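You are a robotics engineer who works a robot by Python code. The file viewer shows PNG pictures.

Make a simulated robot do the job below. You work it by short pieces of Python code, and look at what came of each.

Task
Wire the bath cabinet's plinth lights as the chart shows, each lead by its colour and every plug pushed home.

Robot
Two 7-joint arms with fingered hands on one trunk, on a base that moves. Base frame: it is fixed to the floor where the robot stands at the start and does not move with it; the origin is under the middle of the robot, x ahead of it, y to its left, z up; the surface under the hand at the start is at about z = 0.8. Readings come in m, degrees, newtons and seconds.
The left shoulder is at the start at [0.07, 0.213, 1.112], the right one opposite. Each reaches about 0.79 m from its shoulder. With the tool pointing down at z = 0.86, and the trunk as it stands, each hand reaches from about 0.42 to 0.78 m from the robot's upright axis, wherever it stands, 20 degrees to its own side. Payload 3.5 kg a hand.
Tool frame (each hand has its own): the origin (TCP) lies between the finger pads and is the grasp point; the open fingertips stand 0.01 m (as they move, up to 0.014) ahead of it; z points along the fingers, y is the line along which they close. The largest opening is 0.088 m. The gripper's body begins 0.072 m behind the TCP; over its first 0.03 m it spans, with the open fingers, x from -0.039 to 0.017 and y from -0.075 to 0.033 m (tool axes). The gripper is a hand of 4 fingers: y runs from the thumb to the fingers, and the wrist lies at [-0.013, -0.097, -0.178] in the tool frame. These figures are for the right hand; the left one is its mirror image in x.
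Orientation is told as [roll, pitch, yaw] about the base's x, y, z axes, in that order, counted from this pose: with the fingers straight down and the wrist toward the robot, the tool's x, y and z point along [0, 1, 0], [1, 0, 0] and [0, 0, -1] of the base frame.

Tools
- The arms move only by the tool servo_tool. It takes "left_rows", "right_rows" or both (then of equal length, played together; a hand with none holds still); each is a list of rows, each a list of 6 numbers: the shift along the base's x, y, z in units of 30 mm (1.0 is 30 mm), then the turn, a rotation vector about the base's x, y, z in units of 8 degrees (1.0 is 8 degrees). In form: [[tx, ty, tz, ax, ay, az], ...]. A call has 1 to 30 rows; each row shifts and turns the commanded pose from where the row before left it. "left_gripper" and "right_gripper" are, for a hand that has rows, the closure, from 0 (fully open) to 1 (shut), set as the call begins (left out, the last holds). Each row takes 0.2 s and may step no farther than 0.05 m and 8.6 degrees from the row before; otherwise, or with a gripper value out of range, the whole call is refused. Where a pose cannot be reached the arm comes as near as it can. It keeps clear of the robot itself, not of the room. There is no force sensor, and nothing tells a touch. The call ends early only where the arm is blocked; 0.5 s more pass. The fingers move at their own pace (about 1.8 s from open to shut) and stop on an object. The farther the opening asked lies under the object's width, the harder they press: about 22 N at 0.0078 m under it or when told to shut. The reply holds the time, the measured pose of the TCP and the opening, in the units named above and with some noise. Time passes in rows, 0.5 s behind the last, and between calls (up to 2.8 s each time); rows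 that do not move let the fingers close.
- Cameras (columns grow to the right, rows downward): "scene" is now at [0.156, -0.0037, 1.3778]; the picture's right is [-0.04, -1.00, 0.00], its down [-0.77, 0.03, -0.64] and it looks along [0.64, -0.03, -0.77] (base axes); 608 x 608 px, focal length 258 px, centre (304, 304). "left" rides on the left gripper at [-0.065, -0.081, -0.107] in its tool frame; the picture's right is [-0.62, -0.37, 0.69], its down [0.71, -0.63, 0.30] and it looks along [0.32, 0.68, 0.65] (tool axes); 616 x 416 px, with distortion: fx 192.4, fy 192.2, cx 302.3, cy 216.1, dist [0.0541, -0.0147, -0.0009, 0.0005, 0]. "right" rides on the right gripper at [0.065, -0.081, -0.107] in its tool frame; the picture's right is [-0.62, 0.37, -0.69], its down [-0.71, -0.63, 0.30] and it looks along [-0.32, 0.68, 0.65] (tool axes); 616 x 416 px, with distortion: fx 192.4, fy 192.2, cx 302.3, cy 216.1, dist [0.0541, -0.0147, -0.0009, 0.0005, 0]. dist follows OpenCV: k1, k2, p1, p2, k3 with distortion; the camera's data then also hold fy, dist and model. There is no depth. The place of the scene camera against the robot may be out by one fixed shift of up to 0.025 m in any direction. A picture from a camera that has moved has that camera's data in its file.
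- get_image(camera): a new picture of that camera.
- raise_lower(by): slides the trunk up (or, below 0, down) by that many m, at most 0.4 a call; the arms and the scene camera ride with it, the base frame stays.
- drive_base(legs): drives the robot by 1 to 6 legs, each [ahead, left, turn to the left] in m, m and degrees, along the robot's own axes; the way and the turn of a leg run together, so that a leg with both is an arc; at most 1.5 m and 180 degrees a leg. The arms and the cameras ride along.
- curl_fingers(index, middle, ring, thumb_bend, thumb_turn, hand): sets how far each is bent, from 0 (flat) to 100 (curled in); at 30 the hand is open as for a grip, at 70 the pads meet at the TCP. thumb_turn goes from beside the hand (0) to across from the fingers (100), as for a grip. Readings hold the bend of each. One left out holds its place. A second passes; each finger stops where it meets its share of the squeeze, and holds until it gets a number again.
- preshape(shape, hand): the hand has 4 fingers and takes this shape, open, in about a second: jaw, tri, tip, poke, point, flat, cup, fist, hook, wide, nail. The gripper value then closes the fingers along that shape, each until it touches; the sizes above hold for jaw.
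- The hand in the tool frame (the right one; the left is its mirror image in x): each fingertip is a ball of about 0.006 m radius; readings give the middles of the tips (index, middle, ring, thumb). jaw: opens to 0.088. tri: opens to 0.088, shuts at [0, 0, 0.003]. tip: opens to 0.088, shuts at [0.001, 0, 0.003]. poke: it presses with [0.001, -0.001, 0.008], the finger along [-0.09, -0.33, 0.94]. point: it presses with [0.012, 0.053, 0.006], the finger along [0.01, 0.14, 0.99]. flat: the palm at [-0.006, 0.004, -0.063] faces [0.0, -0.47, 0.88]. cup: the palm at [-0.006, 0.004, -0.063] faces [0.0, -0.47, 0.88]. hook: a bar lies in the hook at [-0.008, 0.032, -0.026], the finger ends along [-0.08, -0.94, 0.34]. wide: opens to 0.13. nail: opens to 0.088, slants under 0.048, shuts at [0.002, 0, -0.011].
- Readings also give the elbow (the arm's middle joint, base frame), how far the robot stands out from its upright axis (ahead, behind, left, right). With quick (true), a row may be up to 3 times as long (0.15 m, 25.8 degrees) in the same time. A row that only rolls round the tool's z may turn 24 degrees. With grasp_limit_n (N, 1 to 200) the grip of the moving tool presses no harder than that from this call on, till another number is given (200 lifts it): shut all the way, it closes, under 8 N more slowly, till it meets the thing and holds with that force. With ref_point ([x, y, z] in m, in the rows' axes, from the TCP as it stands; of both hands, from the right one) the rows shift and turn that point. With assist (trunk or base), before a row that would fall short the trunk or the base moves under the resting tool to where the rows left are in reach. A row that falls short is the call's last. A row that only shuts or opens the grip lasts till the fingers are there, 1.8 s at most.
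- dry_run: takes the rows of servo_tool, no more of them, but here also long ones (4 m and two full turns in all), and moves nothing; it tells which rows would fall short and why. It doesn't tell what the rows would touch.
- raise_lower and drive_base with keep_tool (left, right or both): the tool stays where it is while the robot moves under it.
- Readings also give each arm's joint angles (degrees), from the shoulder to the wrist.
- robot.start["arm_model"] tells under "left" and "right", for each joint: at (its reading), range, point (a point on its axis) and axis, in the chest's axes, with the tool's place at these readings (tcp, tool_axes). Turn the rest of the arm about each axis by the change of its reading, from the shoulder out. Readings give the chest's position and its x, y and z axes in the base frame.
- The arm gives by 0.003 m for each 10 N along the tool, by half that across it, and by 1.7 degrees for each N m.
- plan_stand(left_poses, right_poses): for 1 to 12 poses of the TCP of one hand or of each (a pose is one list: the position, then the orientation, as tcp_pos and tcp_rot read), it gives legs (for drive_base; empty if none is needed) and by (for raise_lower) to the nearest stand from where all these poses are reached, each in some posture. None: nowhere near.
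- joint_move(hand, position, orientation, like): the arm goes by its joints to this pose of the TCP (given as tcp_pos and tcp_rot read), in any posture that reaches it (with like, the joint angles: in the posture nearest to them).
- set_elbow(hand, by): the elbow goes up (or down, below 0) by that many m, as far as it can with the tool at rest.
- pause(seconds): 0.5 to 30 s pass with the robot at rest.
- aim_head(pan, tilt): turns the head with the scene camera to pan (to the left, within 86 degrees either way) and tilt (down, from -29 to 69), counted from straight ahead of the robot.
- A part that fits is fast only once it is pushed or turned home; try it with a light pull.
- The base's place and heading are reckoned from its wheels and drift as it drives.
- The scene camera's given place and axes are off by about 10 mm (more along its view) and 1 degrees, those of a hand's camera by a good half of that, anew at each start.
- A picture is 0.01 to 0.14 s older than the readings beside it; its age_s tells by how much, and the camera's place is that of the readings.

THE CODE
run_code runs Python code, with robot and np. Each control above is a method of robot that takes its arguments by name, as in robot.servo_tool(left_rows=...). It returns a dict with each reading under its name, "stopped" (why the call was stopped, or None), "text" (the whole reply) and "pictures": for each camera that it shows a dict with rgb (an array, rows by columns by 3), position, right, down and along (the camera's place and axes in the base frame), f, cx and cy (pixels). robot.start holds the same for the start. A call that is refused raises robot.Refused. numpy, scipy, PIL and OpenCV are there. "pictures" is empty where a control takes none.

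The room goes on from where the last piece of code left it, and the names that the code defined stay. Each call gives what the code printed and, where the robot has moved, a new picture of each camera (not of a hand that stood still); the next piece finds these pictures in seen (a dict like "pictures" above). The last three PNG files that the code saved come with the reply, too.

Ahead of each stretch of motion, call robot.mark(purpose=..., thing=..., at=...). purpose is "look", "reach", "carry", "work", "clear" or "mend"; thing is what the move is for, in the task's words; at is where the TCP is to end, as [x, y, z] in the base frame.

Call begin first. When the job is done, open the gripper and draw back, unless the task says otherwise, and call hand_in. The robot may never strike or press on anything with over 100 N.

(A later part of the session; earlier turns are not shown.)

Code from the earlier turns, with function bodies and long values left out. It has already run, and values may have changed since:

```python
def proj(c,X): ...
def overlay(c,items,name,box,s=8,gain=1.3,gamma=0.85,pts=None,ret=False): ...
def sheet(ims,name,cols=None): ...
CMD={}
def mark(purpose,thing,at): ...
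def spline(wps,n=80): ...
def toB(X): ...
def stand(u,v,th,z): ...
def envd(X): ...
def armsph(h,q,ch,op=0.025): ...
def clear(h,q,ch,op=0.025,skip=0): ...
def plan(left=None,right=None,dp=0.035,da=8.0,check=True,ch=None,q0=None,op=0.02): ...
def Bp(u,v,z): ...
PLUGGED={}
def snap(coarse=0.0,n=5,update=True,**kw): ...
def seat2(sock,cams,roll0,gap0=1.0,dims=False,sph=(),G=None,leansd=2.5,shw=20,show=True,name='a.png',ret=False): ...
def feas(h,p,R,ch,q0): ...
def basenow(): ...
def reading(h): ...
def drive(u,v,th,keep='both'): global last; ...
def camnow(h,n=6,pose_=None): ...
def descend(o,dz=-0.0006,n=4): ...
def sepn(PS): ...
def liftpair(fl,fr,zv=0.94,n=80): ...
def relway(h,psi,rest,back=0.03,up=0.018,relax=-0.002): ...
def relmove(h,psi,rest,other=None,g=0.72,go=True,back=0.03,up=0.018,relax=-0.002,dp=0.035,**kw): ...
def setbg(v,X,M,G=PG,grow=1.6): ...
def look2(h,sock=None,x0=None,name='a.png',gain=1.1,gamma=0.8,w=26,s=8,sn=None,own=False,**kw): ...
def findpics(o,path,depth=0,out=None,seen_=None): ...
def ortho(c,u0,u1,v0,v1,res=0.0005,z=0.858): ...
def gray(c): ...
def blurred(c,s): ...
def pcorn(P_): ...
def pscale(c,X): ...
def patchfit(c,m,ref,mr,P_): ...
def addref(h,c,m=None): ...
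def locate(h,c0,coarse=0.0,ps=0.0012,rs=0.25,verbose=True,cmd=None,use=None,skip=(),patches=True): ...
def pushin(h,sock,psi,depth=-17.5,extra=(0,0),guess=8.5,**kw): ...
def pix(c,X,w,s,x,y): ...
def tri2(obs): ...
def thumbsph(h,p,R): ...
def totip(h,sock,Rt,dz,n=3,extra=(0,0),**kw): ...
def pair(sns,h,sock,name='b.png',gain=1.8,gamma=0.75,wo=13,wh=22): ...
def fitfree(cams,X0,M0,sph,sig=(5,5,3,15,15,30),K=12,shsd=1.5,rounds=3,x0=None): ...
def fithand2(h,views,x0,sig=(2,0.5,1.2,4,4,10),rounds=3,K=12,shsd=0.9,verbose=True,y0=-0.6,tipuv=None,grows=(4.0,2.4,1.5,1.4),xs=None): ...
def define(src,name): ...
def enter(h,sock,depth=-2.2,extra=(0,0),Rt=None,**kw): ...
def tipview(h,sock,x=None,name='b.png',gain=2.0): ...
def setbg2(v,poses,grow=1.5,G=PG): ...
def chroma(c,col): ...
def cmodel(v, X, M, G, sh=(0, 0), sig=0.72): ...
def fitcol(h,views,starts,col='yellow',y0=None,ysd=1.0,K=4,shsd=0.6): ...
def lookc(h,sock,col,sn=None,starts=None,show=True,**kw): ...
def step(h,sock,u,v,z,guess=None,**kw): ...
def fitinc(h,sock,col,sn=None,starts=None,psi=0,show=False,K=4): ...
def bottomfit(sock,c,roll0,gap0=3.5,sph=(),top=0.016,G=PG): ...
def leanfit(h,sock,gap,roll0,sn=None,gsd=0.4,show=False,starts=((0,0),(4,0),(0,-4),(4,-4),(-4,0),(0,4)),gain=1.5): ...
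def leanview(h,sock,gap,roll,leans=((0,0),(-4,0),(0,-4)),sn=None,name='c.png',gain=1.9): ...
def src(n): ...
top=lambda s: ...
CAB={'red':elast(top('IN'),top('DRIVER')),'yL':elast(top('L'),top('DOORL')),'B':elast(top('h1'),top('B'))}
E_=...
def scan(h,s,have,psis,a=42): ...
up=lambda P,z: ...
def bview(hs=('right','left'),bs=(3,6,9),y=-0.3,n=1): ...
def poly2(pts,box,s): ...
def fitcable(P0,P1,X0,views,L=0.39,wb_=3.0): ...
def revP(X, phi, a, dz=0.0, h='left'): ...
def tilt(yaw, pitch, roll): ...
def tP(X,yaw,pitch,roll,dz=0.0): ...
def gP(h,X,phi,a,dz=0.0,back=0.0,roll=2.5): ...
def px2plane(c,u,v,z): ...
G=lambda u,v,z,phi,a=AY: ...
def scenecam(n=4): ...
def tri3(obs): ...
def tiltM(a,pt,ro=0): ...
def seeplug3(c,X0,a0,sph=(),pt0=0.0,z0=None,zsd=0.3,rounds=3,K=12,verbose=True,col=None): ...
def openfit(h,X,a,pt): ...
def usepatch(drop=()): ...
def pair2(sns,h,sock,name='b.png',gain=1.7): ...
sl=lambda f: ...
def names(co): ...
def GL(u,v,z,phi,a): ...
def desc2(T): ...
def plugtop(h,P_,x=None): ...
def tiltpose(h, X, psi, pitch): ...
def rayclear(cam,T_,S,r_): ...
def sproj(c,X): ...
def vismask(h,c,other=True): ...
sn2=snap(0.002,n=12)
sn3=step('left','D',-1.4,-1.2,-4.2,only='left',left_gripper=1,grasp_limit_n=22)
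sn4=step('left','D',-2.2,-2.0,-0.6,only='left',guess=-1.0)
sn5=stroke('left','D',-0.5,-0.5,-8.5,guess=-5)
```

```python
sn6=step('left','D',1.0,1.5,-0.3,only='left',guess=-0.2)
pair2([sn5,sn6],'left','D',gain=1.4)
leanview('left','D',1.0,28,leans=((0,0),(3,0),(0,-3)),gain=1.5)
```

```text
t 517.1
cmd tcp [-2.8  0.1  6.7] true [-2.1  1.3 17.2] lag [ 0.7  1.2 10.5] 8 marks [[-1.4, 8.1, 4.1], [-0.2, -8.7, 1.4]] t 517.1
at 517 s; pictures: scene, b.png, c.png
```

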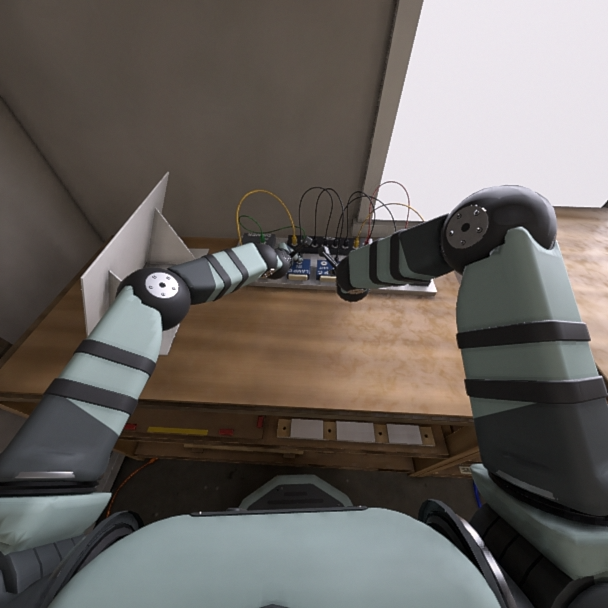

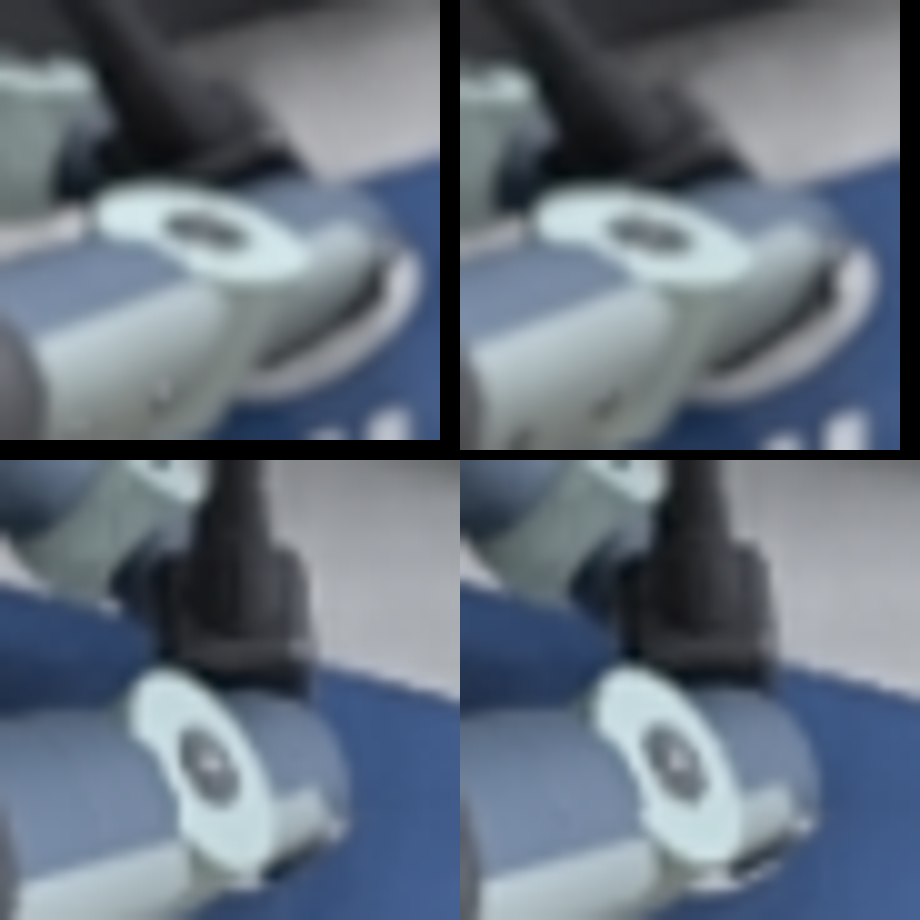

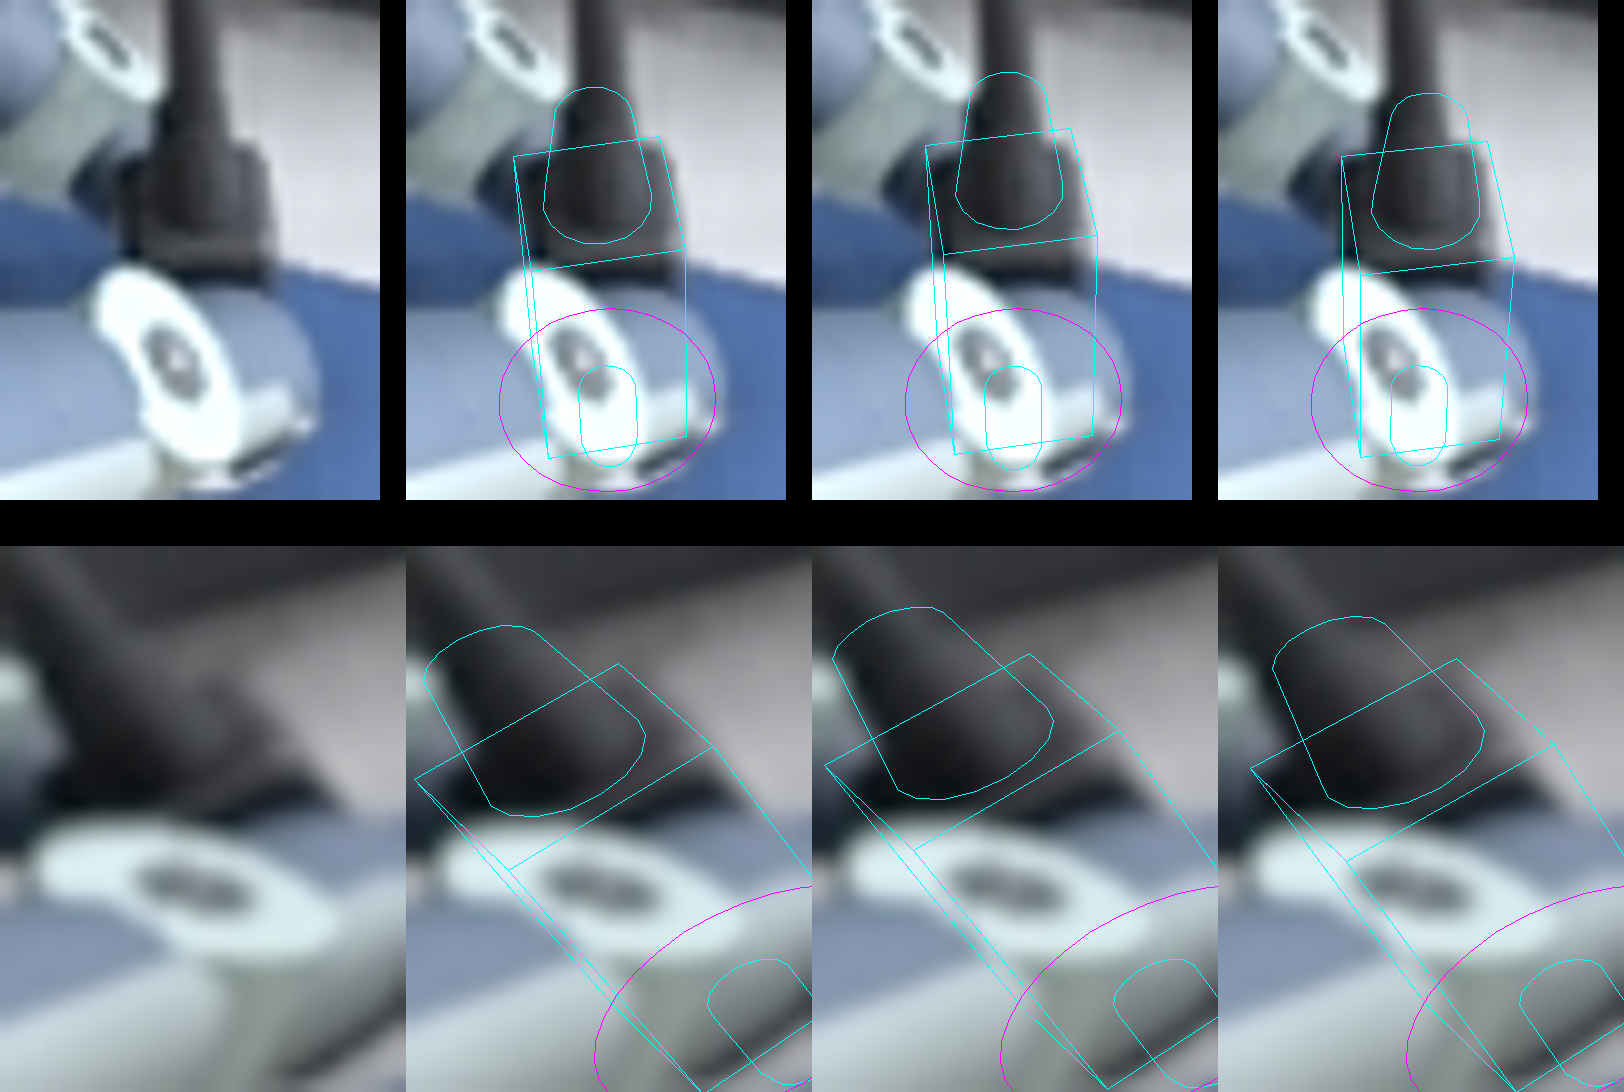

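```python
sn7=step('left','D',1.0,1.3,14.0,guess=1.2,only='left')
pair2([sn6,sn7],'left','D',gain=1.4)
leanview('left','D',1.0,28,leans=((0,0),),gain=1.5)
```

```text
t 518.2
cmd tcp [-1.8  1.4 20.7] true [-1.9  1.6 18.5] lag [-0.1  0.2 -2.2] 9 marks [[-1.4, 8.1, 4.1], [2.0, -9.3, 0.7]] t 518.2
at 518 s; pictures: scene, b.png, c.png
```

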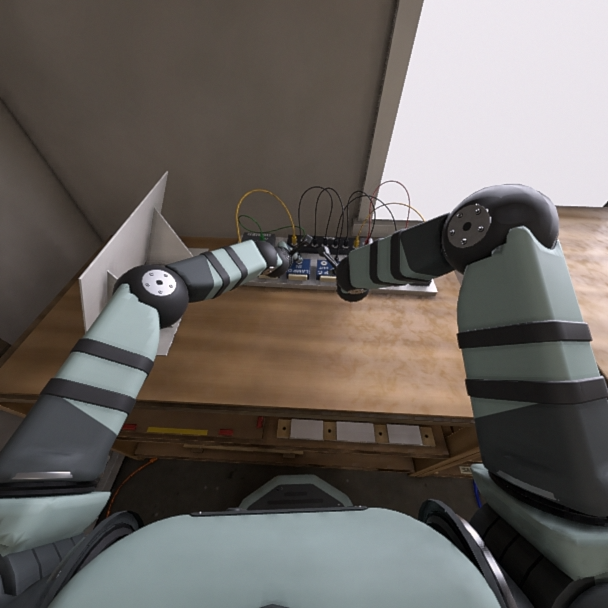

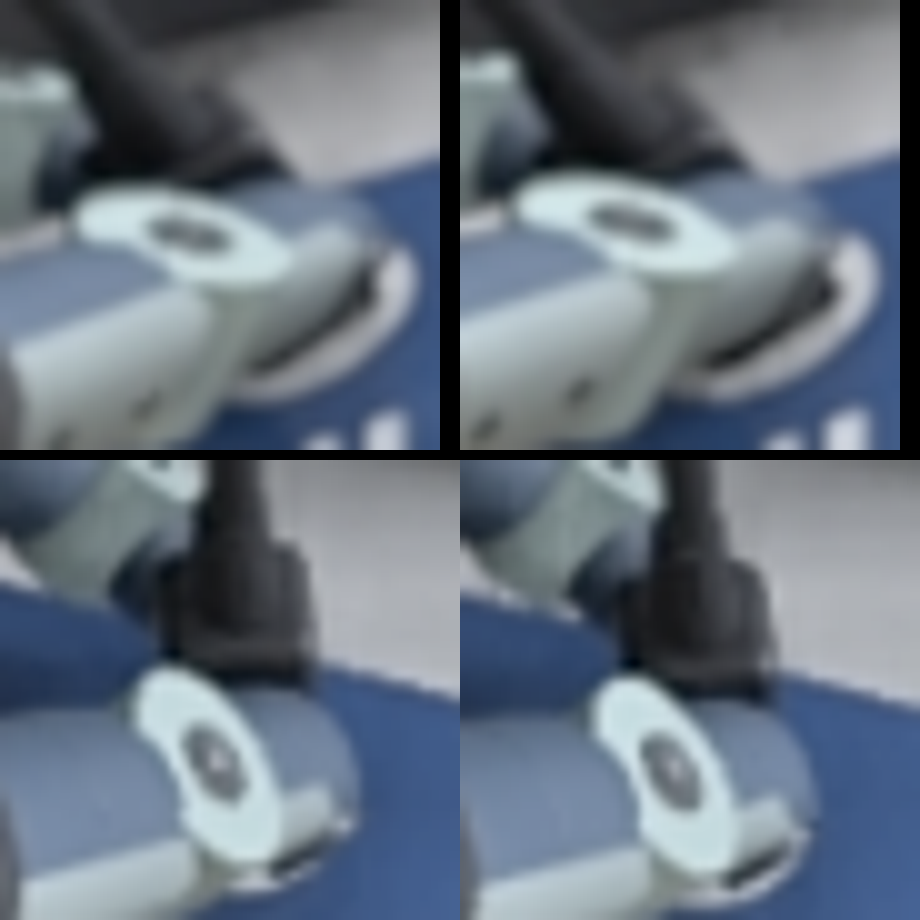

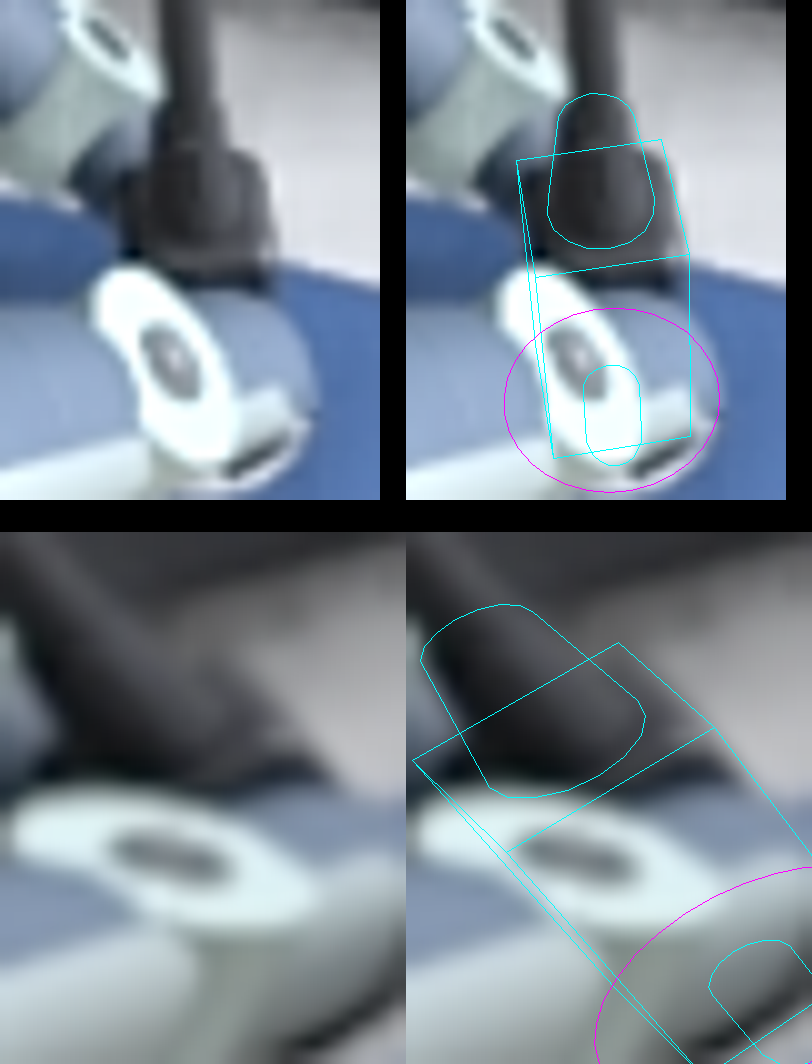

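```python
PLUGGED['D']='black'
print(last['text'][:2500])
print([k for k in last.keys()])
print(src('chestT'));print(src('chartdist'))
print(toB(np.array([0.253,0.772,0])),toB(np.array([0.617,0.729,0])))
```

```text
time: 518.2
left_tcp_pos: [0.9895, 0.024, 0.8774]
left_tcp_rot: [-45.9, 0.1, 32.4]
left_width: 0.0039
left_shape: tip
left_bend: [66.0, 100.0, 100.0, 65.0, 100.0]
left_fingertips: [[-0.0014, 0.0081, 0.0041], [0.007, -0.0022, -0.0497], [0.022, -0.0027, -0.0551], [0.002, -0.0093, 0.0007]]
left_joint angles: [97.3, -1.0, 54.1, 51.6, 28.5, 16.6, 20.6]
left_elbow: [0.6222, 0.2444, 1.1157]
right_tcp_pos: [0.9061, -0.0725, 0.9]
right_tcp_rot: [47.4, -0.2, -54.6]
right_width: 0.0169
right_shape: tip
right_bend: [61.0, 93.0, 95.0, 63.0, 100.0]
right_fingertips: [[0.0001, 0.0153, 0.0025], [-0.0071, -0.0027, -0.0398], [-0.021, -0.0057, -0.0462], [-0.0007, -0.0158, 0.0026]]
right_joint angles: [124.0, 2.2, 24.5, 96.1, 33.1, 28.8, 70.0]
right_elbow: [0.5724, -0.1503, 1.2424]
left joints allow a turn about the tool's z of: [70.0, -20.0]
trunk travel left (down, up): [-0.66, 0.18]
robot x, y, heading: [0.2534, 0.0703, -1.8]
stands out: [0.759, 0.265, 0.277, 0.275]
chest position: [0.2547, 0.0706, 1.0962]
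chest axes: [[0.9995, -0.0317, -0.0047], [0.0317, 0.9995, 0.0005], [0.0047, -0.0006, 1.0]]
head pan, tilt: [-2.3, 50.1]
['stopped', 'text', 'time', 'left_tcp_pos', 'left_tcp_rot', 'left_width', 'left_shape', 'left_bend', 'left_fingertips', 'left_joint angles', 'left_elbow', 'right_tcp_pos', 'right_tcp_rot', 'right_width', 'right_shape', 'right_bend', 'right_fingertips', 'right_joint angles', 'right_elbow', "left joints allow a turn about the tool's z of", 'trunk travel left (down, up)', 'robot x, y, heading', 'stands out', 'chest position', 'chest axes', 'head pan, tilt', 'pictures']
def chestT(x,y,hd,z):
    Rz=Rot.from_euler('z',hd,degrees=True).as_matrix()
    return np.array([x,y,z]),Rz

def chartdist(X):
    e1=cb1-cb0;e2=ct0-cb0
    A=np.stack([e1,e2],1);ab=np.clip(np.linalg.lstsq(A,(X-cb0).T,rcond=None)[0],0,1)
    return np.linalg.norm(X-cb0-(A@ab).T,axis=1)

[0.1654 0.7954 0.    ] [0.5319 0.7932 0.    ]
at 518 s; pictures: none, as the robot has not moved
```

```python
ql0=np.array(last['left_joint angles']);qr0=np.array(last['right_joint angles'])
PF=GL(0.165,0.795,0.006,186,-30)
for F in[(-0.05,0.32,65),(-0.05,0.33,55),(0.0,0.32,65),(0.0,0.30,60),(-0.08,0.36,55)]:
    for z in(0.44,0.50):
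        ch=stand(*F,z);ok,q,m_=feas('left',*PF,ch,np.array([100,30,50,90,25,25,0]));X,r_=armsph('left',q,ch);D=envd(X)
        print(F,z,ok,q.round(0),round(m_),{k:round(float((D[k]-r_)[4:].min()),3) for k in('table','lwall','floor')})
```

```text
(-0.05, 0.32, 65) 0.44 True [75. 11. 58. 87. 33. 58. 14.] 32 {'table': 0.336, 'lwall': 0.049, 'floor': 0.01}
(-0.05, 0.32, 65) 0.5 True [69.  6. 50. 75. 20. 55.  8.] 27 {'table': 0.336, 'lwall': 0.049, 'floor': 0.01}
(-0.05, 0.33, 55) 0.44 True [73. 23. 60. 97. 38. 66. 20.] 32 {'table': 0.336, 'lwall': 0.013, 'floor': 0.01}
(-0.05, 0.33, 55) 0.5 True [69. 16. 50. 85. 23. 62. 16.] 36 {'table': 0.336, 'lwall': 0.033, 'floor': 0.01}
(0.0, 0.32, 65) 0.44 True [78. 18. 52. 97. 26. 62. 11.] 36 {'table': 0.336, 'lwall': 0.037, 'floor': 0.01}
(0.0, 0.32, 65) 0.5 True [72. 13. 44. 85. 13. 58.  8.] 34 {'table': 0.336, 'lwall': 0.049, 'floor': 0.01}
(0.0, 0.3, 60) 0.44 True [81. 23. 47. 98. 24. 60. 15.] 38 {'table': 0.336, 'lwall': 0.042, 'floor': 0.01}
(0.0, 0.3, 60) 0.5 True [73. 18. 42. 86. 11. 58.  9.] 39 {'table': 0.336, 'lwall': 0.049, 'floor': 0.01}
(-0.08, 0.36, 55) 0.44 True [67. 18. 70. 93. 45. 71. 20.] 27 {'table': 0.336, 'lwall': -0.001, 'floor': 0.01}
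(-0.08, 0.36, 55) 0.5 True [65. 13. 57. 82. 28. 66. 15.] 32 {'table': 0.336, 'lwall': 0.018, 'floor': 0.01}
at 518 s; pictures: none, as the robot has not moved
```

```python
F=(0.0,0.30,68,1.096);Mst=(0.02,0.16,68,1.096)
PLc=carried(GL(0.160,0.765,0.90,186,-30),F);print('left',toB(PLc[0]).round(3))
b0=basenow()
def rel(h,ahead,left,z,psi_rel,pitch=0):
    a=np.radians(b0[2]);return tiltpose(h,Bp(b0[0]+ahead*np.cos(a)-left*np.sin(a),b0[1]+ahead*np.sin(a)+left*np.cos(a),z),psi_rel+b0[2],pitch)
for cand in[(0.44,-0.17,0.92,40,0),(0.42,-0.20,0.92,40,0),(0.44,-0.16,0.92,50,0),(0.45,-0.15,0.90,55,10),(0.45,-0.20,0.90,30,10)]:
    PRc=rel('right',*cand);print(cand)
    head,w=relway('left',-50,[PLc],0.03,0.018,-0.002)
    PS=plan(left=tuple(spline(w,100)),right=[PRc],op=0.02)
    qs={h:plan.Q[h][-1] for h in plan.Q}
    ch=stand(*F[:3],0.52);X,r_=armsph('right',qs['right'],ch);D=envd(X);print('   low',{k:round(float((D[k]-r_).min()),3) for k in('table','lwall','floor')},'elbow',toB(X[17]).round(2))
ride(Mst,qs);ride(F,qs,b0=Mst)
```

```text
left [0.728 0.173 0.903]
(0.44, -0.17, 0.92, 40, 0)
left rows 9 ikerr [0.    0.002] clear (0.017, 'mods', 7, 1) end (0.09, 'table', 7) q [122, 11, 58, 122, 65, 33, 57] min [96, -2, 54, 50, 28, 16, 20] max [122, 16, 58, 122, 65, 35, 57]
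right rows 9 ikerr [0.028 7.687] clear (0.054, 'mods', 2, 1) end (0.105, 'table', 7) q [123, 34, 58, 141, 81, 39, 83] min [123, 2, 24, 95, 33, 28, 70] max [140, 34, 58, 141, 81, 49, 96]
left cables (0.073, 'yR', 0, 1)
right cables (0.063, 'Ci', 0, 1)
mutual (0.041, 0)
   low {'table': 0.035, 'lwall': 0.217, 'floor': 0.341} elbow [0.44 0.44 0.65]
(0.42, -0.2, 0.92, 40, 0)
left rows 9 ikerr [0.    0.002] clear (0.017, 'mods', 7, 1) end (0.09, 'table', 7) q [122, 11, 58, 122, 65, 33, 57] min [96, -2, 54, 50, 28, 16, 20] max [122, 16, 58, 122, 65, 35, 57]
right rows 9 ikerr [ 0.038 12.953] clear (0.054, 'mods', 2, 1) end (0.105, 'table', 7) q [104, 61, 85, 141, 81, 34, 51] min [104, 2, 21, 95, 33, 28, 51] max [140, 61, 85, 141, 81, 50, 86]
left cables (0.073, 'yR', 0, 1)
right cables (0.064, 'Ci', 0, 1)
mutual (0.041, 0)
   low {'table': -0.033, 'lwall': 0.242, 'floor': 0.339} elbow [0.51 0.34 0.56]
(0.44, -0.16, 0.92, 50, 0)
left rows 9 ikerr [0.    0.002] clear (0.017, 'mods', 7, 1) end (0.09, 'table', 7) q [122, 11, 58, 122, 65, 33, 57] min [96, -2, 54, 50, 28, 16, 20] max [122, 16, 58, 122, 65, 35, 57]
right rows 9 ikerr [0.024 7.011] clear (0.054, 'mods', 2, 1) end (0.068, 'nbr', 17) q [78, 59, 111, 141, 81, 43, 36] min [78, 2, 20, 95, 28, 28, 36] max [142, 59, 111, 141, 81, 52, 71]
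left cables (0.073, 'yR', 0, 1)
right cables (0.063, 'Ci', 0, 1)
mutual (0.041, 0)
   low {'table': -0.033, 'lwall': 0.213, 'floor': 0.341} elbow [0.51 0.35 0.5 ]
(0.45, -0.15, 0.9, 55, 10)
left rows 9 ikerr [0.    0.002] clear (0.017, 'mods', 7, 1) end (0.09, 'table', 7) q [122, 11, 58, 122, 65, 33, 57] min [96, -2, 54, 50, 28, 16, 20] max [122, 16, 58, 122, 65, 35, 57]
right rows 9 ikerr [0.011 2.68 ] clear (0.052, 'mods', 2, 1) end (0.074, 'table', 7) q [122, 16, -16, 141, -81, 53, -21] min [122, 2, -20, 95, -81, 28, -21] max [134, 26, 25, 141, 33, 61, 70]
left cables (0.073, 'yR', 0, 1)
right cables (0.062, 'Ci', 0, 1)
mutual (0.041, 0)
   low {'table': 0.077, 'lwall': 0.212, 'floor': 0.314} elbow [0.4  0.48 0.65]
(0.45, -0.2, 0.9, 30, 10)
left rows 9 ikerr [0.    0.002] clear (0.017, 'mods', 7, 1) end (0.09, 'table', 7) q [122, 11, 58, 122, 65, 33, 57] min [96, -2, 54, 50, 28, 16, 20] max [122, 16, 58, 122, 65, 35, 57]
right rows 9 ikerr [0.028 2.514] clear (0.052, 'mods', 2, 1) end (0.068, 'table', 7) q [121, -18, 16, 141, 81, 53, 160] min [121, -18, 16, 95, 33, 28, 70] max [130, 5, 25, 141, 81, 56, 160]
left cables (0.073, 'yR', 0, 1)
right cables (0.062, 'Ci', 0, 1)
mutual (0.041, 0)
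   low {'table': 0.135, 'lwall': 0.229, 'floor': 0.308} elbow [0.23 0.55 0.64]
 ride left (0.083, 'table', 1, np.float64(0.0)) (0.256, 'yR', 2) end B [0.179 0.624 0.905]
 ride right (0.07, 'table', 7, np.float64(0.0)) (0.226, 'B', 0) end B [0.381 0.522 0.898]
 ride left (0.079, 'lwall', 4, np.float64(1.0)) (0.8, 'yR', 11) end B [0.159 0.764 0.905]
 ride right (0.144, 'table', 8, np.float64(0.0)) (0.575, 'yR', 9) end B [0.361 0.662 0.898]
at 518 s; pictures: none, as the robot has not moved
```

```python
F=(-0.05,0.30,70,1.096);Mst=(-0.03,0.16,70,1.096)
PLc=carried(GL(0.160,0.755,0.90,186,-30),F);print('left',toB(PLc[0]).round(3))
head,w=relway('left',-50,[PLc],0.03,0.018,-0.002)
for cand in[(0.51,-0.19,0.92,40,0),(0.50,-0.19,0.92,40,-15),(0.48,-0.20,0.92,45,-25)]:
    PRc=rel('right',*cand);print(cand)
    PS=plan(left=tuple(spline(w,100)),right=[PRc],op=0.02)
    qs={h:plan.Q[h][-1] for h in plan.Q}
    ch=stand(*F[:3],0.52);X,r_=armsph('right',qs['right'],ch);D=envd(X);print('   low',{k:round(float((D[k]-r_).min()),3) for k in('table','lwall','floor')},'elbow',toB(X[17]).round(2))
    ride(Mst,qs);ride(F,qs,b0=Mst)
ok,q,m_=feas('left',*PF,stand(*F[:3],0.52),qs['left']);print(ok,q.round(0),m_,clear('left',q,stand(*F[:3],0.52),skip=8))
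```

```text
left [0.743 0.106 0.903]
(0.51, -0.19, 0.92, 40, 0)
left rows 9 ikerr [0.    0.001] clear (0.017, 'mods', 7, 1) end (0.09, 'table', 7) q [118, 1, 63, 111, 67, 30, 55] min [96, -2, 54, 50, 28, 16, 20] max [118, 11, 63, 111, 67, 33, 55]
right rows 9 ikerr [0.    0.001] clear (0.052, 'mods', 2, 1) end (0.106, 'table', 7) q [143, 16, 17, 136, 31, 48, 70] min [123, 2, 17, 95, 31, 28, 70] max [143, 16, 25, 136, 33, 48, 72]
left cables (0.073, 'yR', 0, 1)
right cables (0.059, 'Ci', 0, 1)
mutual (0.027, 9)
   low {'table': 0.168, 'lwall': 0.17, 'floor': 0.346} elbow [0.31 0.45 0.73]
 ride left (0.083, 'table', 1, np.float64(0.0)) (0.224, 'Ci', 0) end B [0.179 0.614 0.905]
 ride right (0.108, 'table', 7, np.float64(0.0)) (0.186, 'B', 0) end B [0.324 0.571 0.931]
 ride left (0.089, 'lwall', 4, np.float64(1.0)) (0.798, 'yR', 11) end B [0.159 0.754 0.905]
 ride right (0.17, 'lwall', 0, np.float64(1.0)) (0.636, 'yR', 9) end B [0.304 0.711 0.931]
(0.5, -0.19, 0.92, 40, -15)
left rows 9 ikerr [0.    0.001] clear (0.017, 'mods', 7, 1) end (0.09, 'table', 7) q [118, 1, 63, 111, 67, 30, 55] min [96, -2, 54, 50, 28, 16, 20] max [118, 11, 63, 111, 67, 33, 55]
right rows 9 ikerr [0. 0.] clear (0.053, 'mods', 2, 1) end (0.115, 'table', 7) q [147, 10, 22, 132, 39, 27, 69] min [123, 2, 22, 95, 33, 27, 69] max [147, 10, 25, 132, 39, 29, 70]
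left cables (0.073, 'yR', 0, 1)
right cables (0.059, 'Ci', 0, 1)
mutual (0.014, 8)
   low {'table': 0.188, 'lwall': 0.177, 'floor': 0.347} elbow [0.28 0.45 0.75]
 ride left (0.083, 'table', 1, np.float64(0.0)) (0.224, 'Ci', 0) end B [0.179 0.614 0.905]
 ride right (0.109, 'table', 0, np.float64(0.0)) (0.193, 'B', 2) end B [0.319 0.563 0.932]
 ride left (0.089, 'lwall', 4, np.float64(1.0)) (0.798, 'yR', 11) end B [0.159 0.754 0.905]
 ride right (0.177, 'lwall', 0, np.float64(1.0)) (0.646, 'yR', 8) end B [0.299 0.703 0.932]
(0.48, -0.2, 0.92, 45, -25)
left rows 9 ikerr [0.    0.001] clear (0.017, 'mods', 7, 1) end (0.09, 'table', 7) q [118, 1, 63, 111, 67, 30, 55] min [96, -2, 54, 50, 28, 16, 20] max [118, 11, 63, 111, 67, 33, 55]
right rows 9 ikerr [0. 0.] clear (0.053, 'mods', 2, 1) end (0.12, 'table', 7) q [151, 10, 21, 133, 37, 18, 59] min [123, 2, 21, 95, 33, 18, 59] max [151, 10, 25, 133, 37, 28, 70]
left cables (0.073, 'yR', 0, 1)
right cables (0.06, 'Ci', 0, 1)
mutual (0.009, 9)
   low {'table': 0.185, 'lwall': 0.197, 'floor': 0.347} elbow [0.27 0.43 0.76]
 ride left (0.083, 'table', 1, np.float64(0.0)) (0.224, 'Ci', 0) end B [0.179 0.614 0.905]
 ride right (0.109, 'table', 0, np.float64(0.0)) (0.207, 'B', 2) end B [0.321 0.543 0.931]
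 ride left (0.089, 'lwall', 4, np.float64(1.0)) (0.798, 'yR', 11) end B [0.159 0.754 0.905]
 ride right (0.197, 'lwall', 11, np.float64(1.0)) (0.641, 'yR', 8) end B [0.301 0.683 0.931]
True [ 72. -13.  27.  59.  23.  39.  32.] 7.614422300483739 (0.025, 'floor', 8)
at 518 s; pictures: none, as the robot has not moved
```

```python
F=(-0.02,0.32,67,1.096)
PLc=carried(GL(0.160,0.765,0.90,186,-30),F);print('left',toB(PLc[0]).round(3))
PRc=rel('right',0.52,-0.21,0.92,40,0)
mark('clear','black plug in LAMP D IN',PLc[0])
PS=relmove('left',-50,[PLc],other=[PRc],g=0.72,go=True)
```

```text
left [0.719 0.154 0.903]
left rows 9 ikerr [0.    0.002] clear (0.018, 'mods', 7, 1) end (0.09, 'table', 7) q [121, 6, 61, 122, 70, 32, 64] min [96, -2, 54, 50, 28, 16, 20] max [121, 14, 61, 122, 70, 35, 64]
right rows 9 ikerr [0.    0.001] clear (0.052, 'mods', 2, 1) end (0.106, 'table', 7) q [144, 21, 13, 133, 23, 47, 60] min [123, 2, 13, 95, 23, 28, 60] max [144, 21, 25, 133, 33, 47, 70]
left cables (0.074, 'yR', 0, 1)
right cables (0.058, 'Ci', 0, 1)
mutual (0.041, 0)
every row is in reach
left cmd B [0.719  0.154  0.9026] read-cmd [-1.9  0.1 -1.1] rot [-0.1  0.2  0.3] tips [[0.2, 17.4, 3.6], [0.8, -18.9, 3.6]] q [121, 5, 61, 123, 70, 32, 66]
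right cmd B [ 0.7783 -0.0623  0.9284] read-cmd [-0.7 -0.8  0.1] rot [-0.2 -0.1  0.2] tips [[0.1, 15.3, 2.5], [-0.7, -15.8, 2.6]] q [144, 21, 12, 134, 22, 47, 58]
t 521.6
at 522 s; pictures: scene, right, left
```

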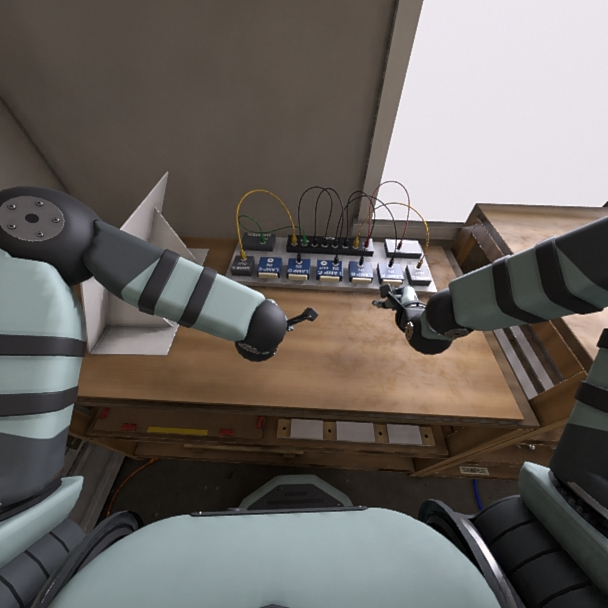

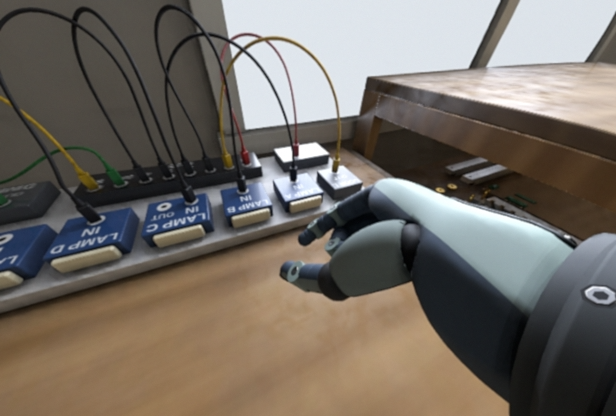

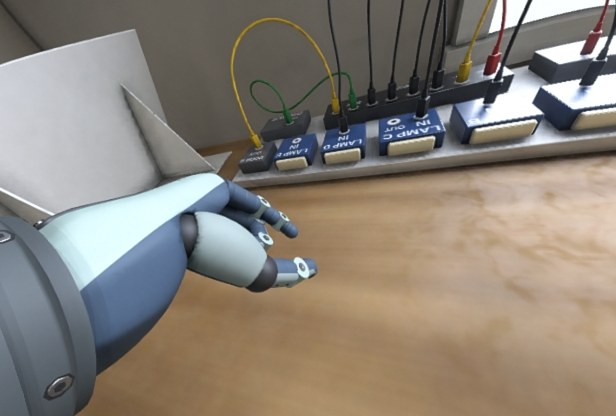

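```python
sn=snap(0.004,n=10,update=False)
cams=[sn['right']['c'],sn['left']['c']];ims=[]
for s_,r0 in(('D',28),('Ci',60)):
    x,im=seat2(s_,cams,r0,ret=True);ims+=im
sheet(ims,'c.png',4)
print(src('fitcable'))
sc=scenecam(4)
CAB['D']=E_['D']
sheet([overlay(c,[proj(c,CAB['D'])],'',b,s,gain=1.3,ret=True) for c,b,s in((cams[0],(0,0,260,260),3),(cams[1],(270,0,470,160),4),(sc,(270,165,380,285),6))],'a.png')
```

```text
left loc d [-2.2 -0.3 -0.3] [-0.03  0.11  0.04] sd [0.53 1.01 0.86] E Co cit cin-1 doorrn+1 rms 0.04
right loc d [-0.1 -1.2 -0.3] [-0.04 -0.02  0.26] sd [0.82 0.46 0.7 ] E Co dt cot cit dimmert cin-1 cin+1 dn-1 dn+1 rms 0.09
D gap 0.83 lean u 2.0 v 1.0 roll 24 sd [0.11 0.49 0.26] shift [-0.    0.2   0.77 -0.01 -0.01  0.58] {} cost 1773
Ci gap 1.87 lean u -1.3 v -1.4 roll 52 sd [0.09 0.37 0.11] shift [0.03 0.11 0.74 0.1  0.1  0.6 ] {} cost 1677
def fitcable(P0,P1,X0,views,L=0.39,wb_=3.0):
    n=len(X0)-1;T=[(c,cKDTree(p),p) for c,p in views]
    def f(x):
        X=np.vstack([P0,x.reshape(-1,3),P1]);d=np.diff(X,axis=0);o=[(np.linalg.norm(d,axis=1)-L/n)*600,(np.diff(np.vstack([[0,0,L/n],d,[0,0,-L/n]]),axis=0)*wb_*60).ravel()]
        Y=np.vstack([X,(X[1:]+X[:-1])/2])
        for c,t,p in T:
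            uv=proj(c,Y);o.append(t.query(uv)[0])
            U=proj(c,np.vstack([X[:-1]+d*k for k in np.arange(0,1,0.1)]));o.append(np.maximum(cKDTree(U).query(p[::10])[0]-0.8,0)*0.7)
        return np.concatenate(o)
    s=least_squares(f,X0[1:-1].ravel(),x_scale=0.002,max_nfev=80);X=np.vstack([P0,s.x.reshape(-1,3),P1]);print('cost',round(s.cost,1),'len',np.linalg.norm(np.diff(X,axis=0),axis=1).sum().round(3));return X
at 522 s; pictures: c.png
```

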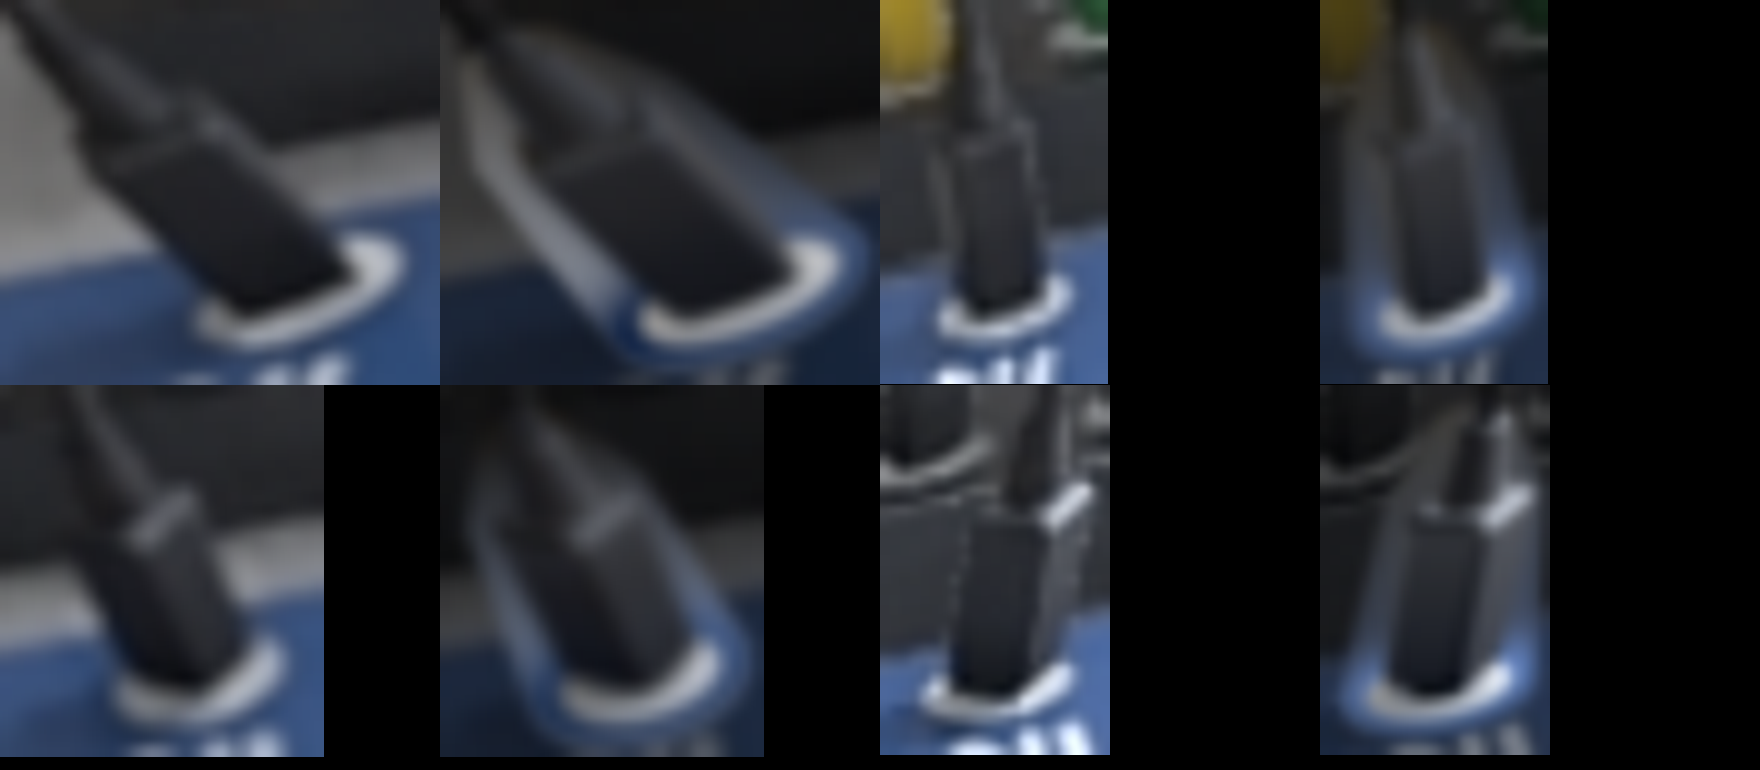

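```python
sheet([overlay(c,[proj(c,CAB['D']),proj(c,CAB['Ci'])],'',b,s,gain=1.3,ret=True) for c,b,s in((cams[0],(0,0,260,260),3),(cams[1],(270,0,470,160),4),(sc,(270,165,380,285),6))],'a.png',2)
```

```text
at 522 s; pictures: a.png
```

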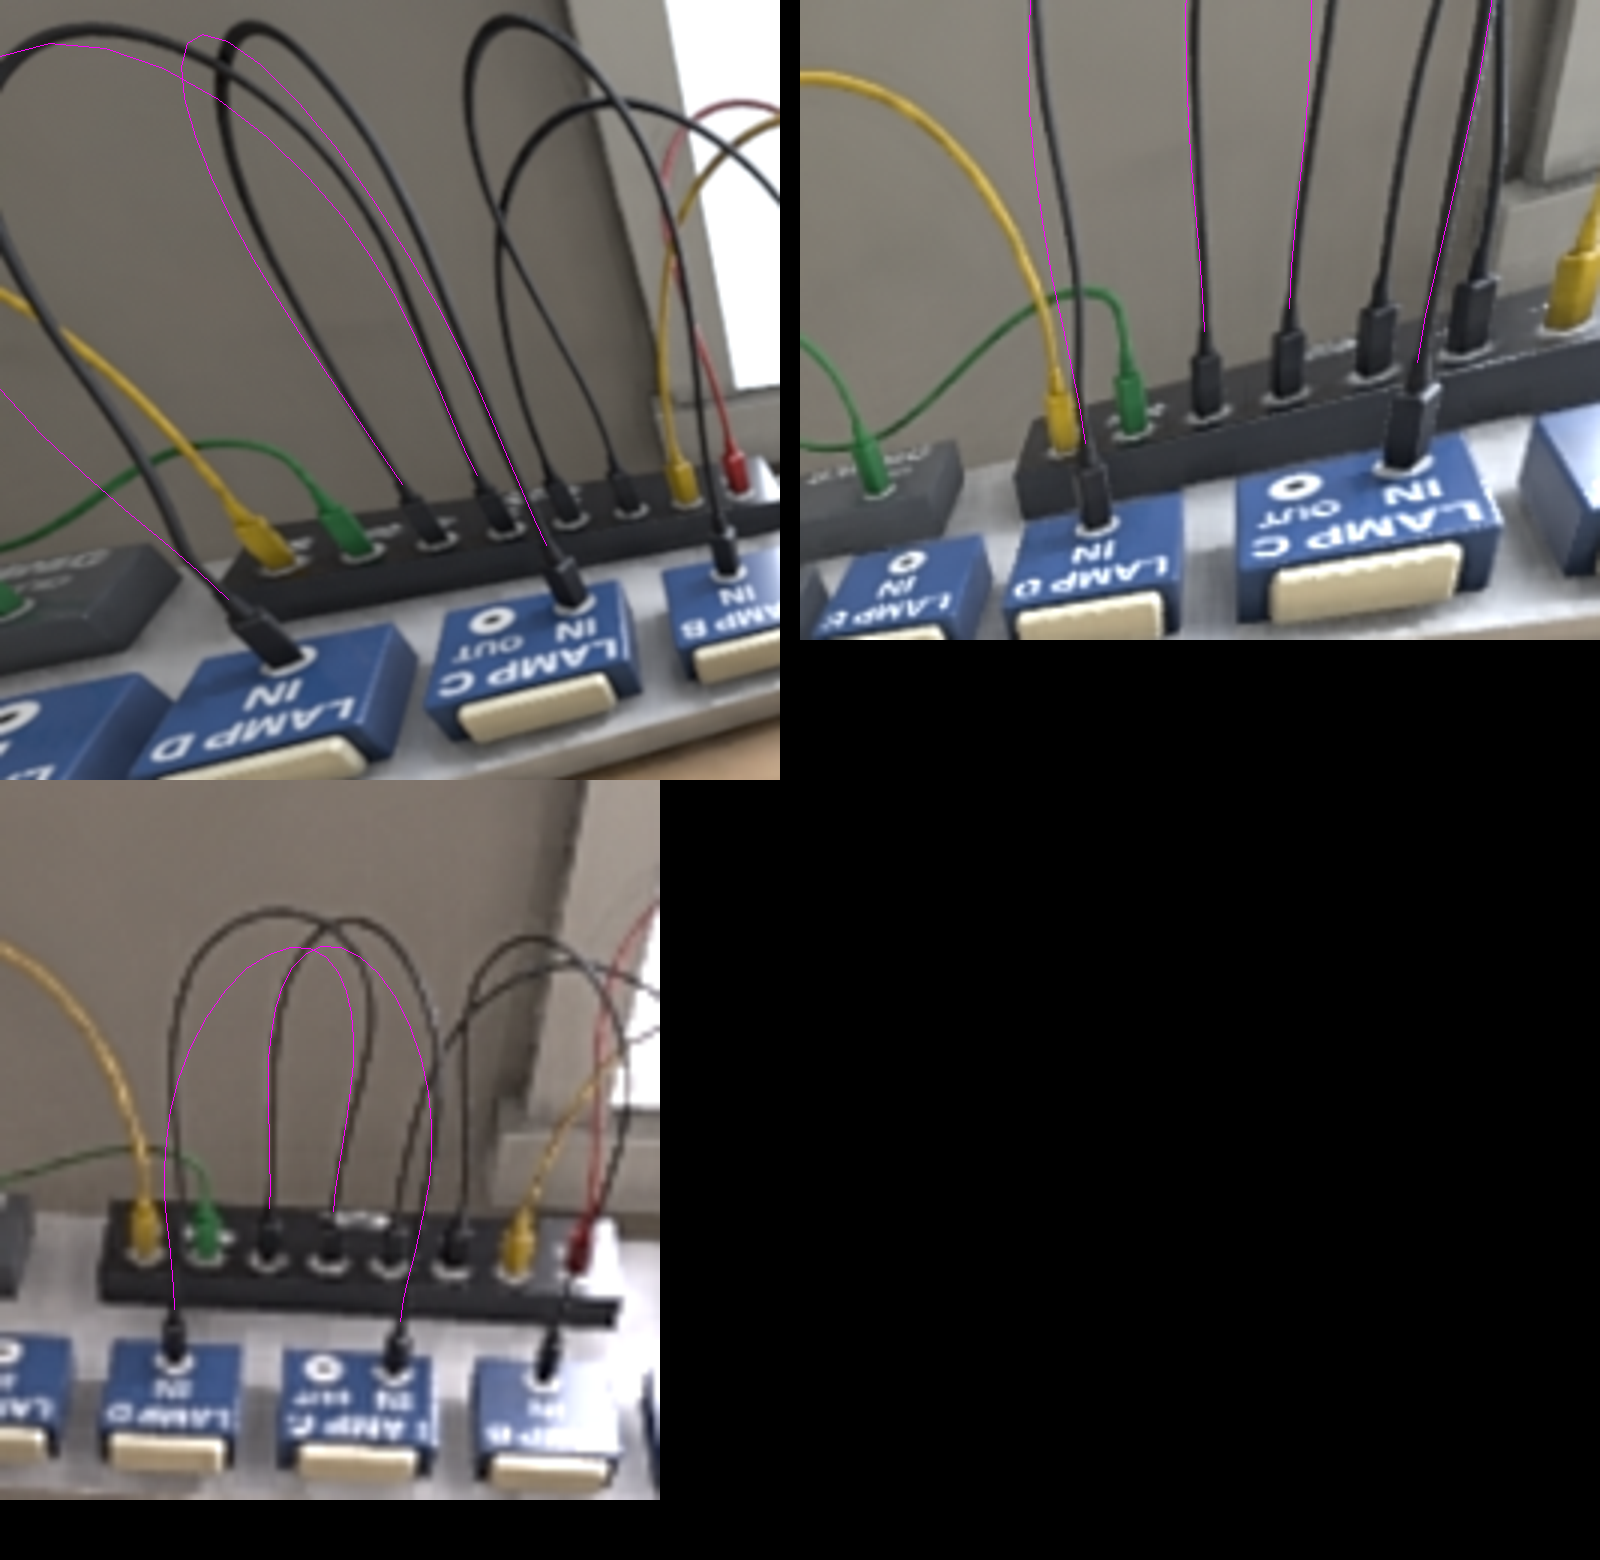

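```python
for h in sn: addref(h,sn[h]['c'],sn[h]['m'])
for h in CMD: CMD[h]=reading(h)
Mst=(0.03,0.15,67,1.096)
ride(Mst)
mark('mend','orange lead on the floor',carried(CMD['left'],basenow(),b0=Mst)[0])
r=drive(*Mst[:3],keep=None)
```

```text
ride left (0.082, 'table', 1, np.float64(0.0)) (0.239, 'D', 2) end B [0.208 0.59  0.904]
 ride right (0.108, 'stand', 2, np.float64(0.75)) (0.178, 'B', 0) end B [0.428 0.54  0.932]
drive [-0.148  0.176] 61.5 t 525.1 stopped None [ 0.023  0.152 65.839  1.097]
  left moved [-452.5  493.     0.9] [ 0.1  0.1 60.4] q [121.4, 5.4, 60.8, 122.9, 70.3, 31.6, 65.8]
  right moved [-276.8  639.5    0.6] [-0.1 -0.  60.4] q [144.0, 21.1, 12.0, 133.9, 22.2, 46.9, 58.3]
at 525 s; pictures: scene, right, left
```

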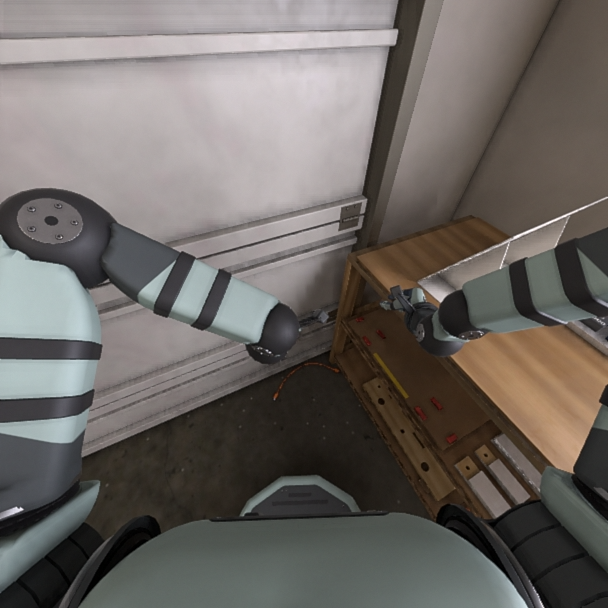

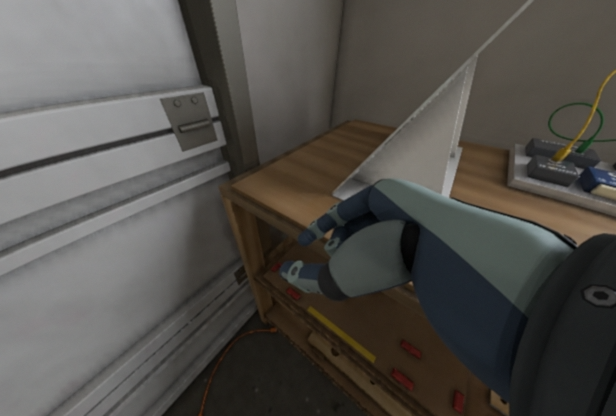

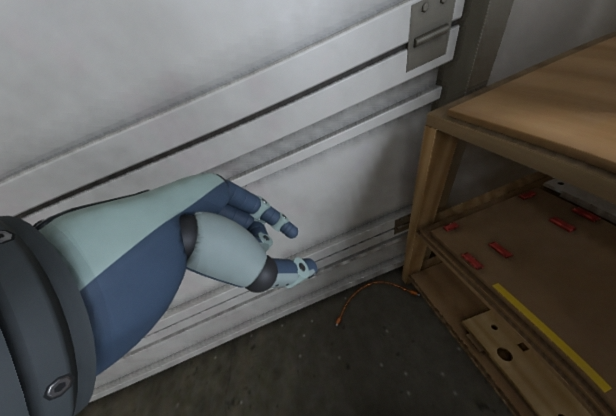

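```python
sc=scenecam(6);cl=camnow('left',8);cr=camnow('right',6)
sheet([overlay(sc,[],'',(250,330,360,420),7,gain=2.2,gamma=0.8,ret=True),overlay(cl,[],'',(315,255,425,345),7,gain=2.6,gamma=0.8,ret=True)],'a.png')
overlay(sc,[],'b.png',(60,180,400,480),4,gain=1.5)
```

```text
at 525 s; pictures: a.png, b.png
```

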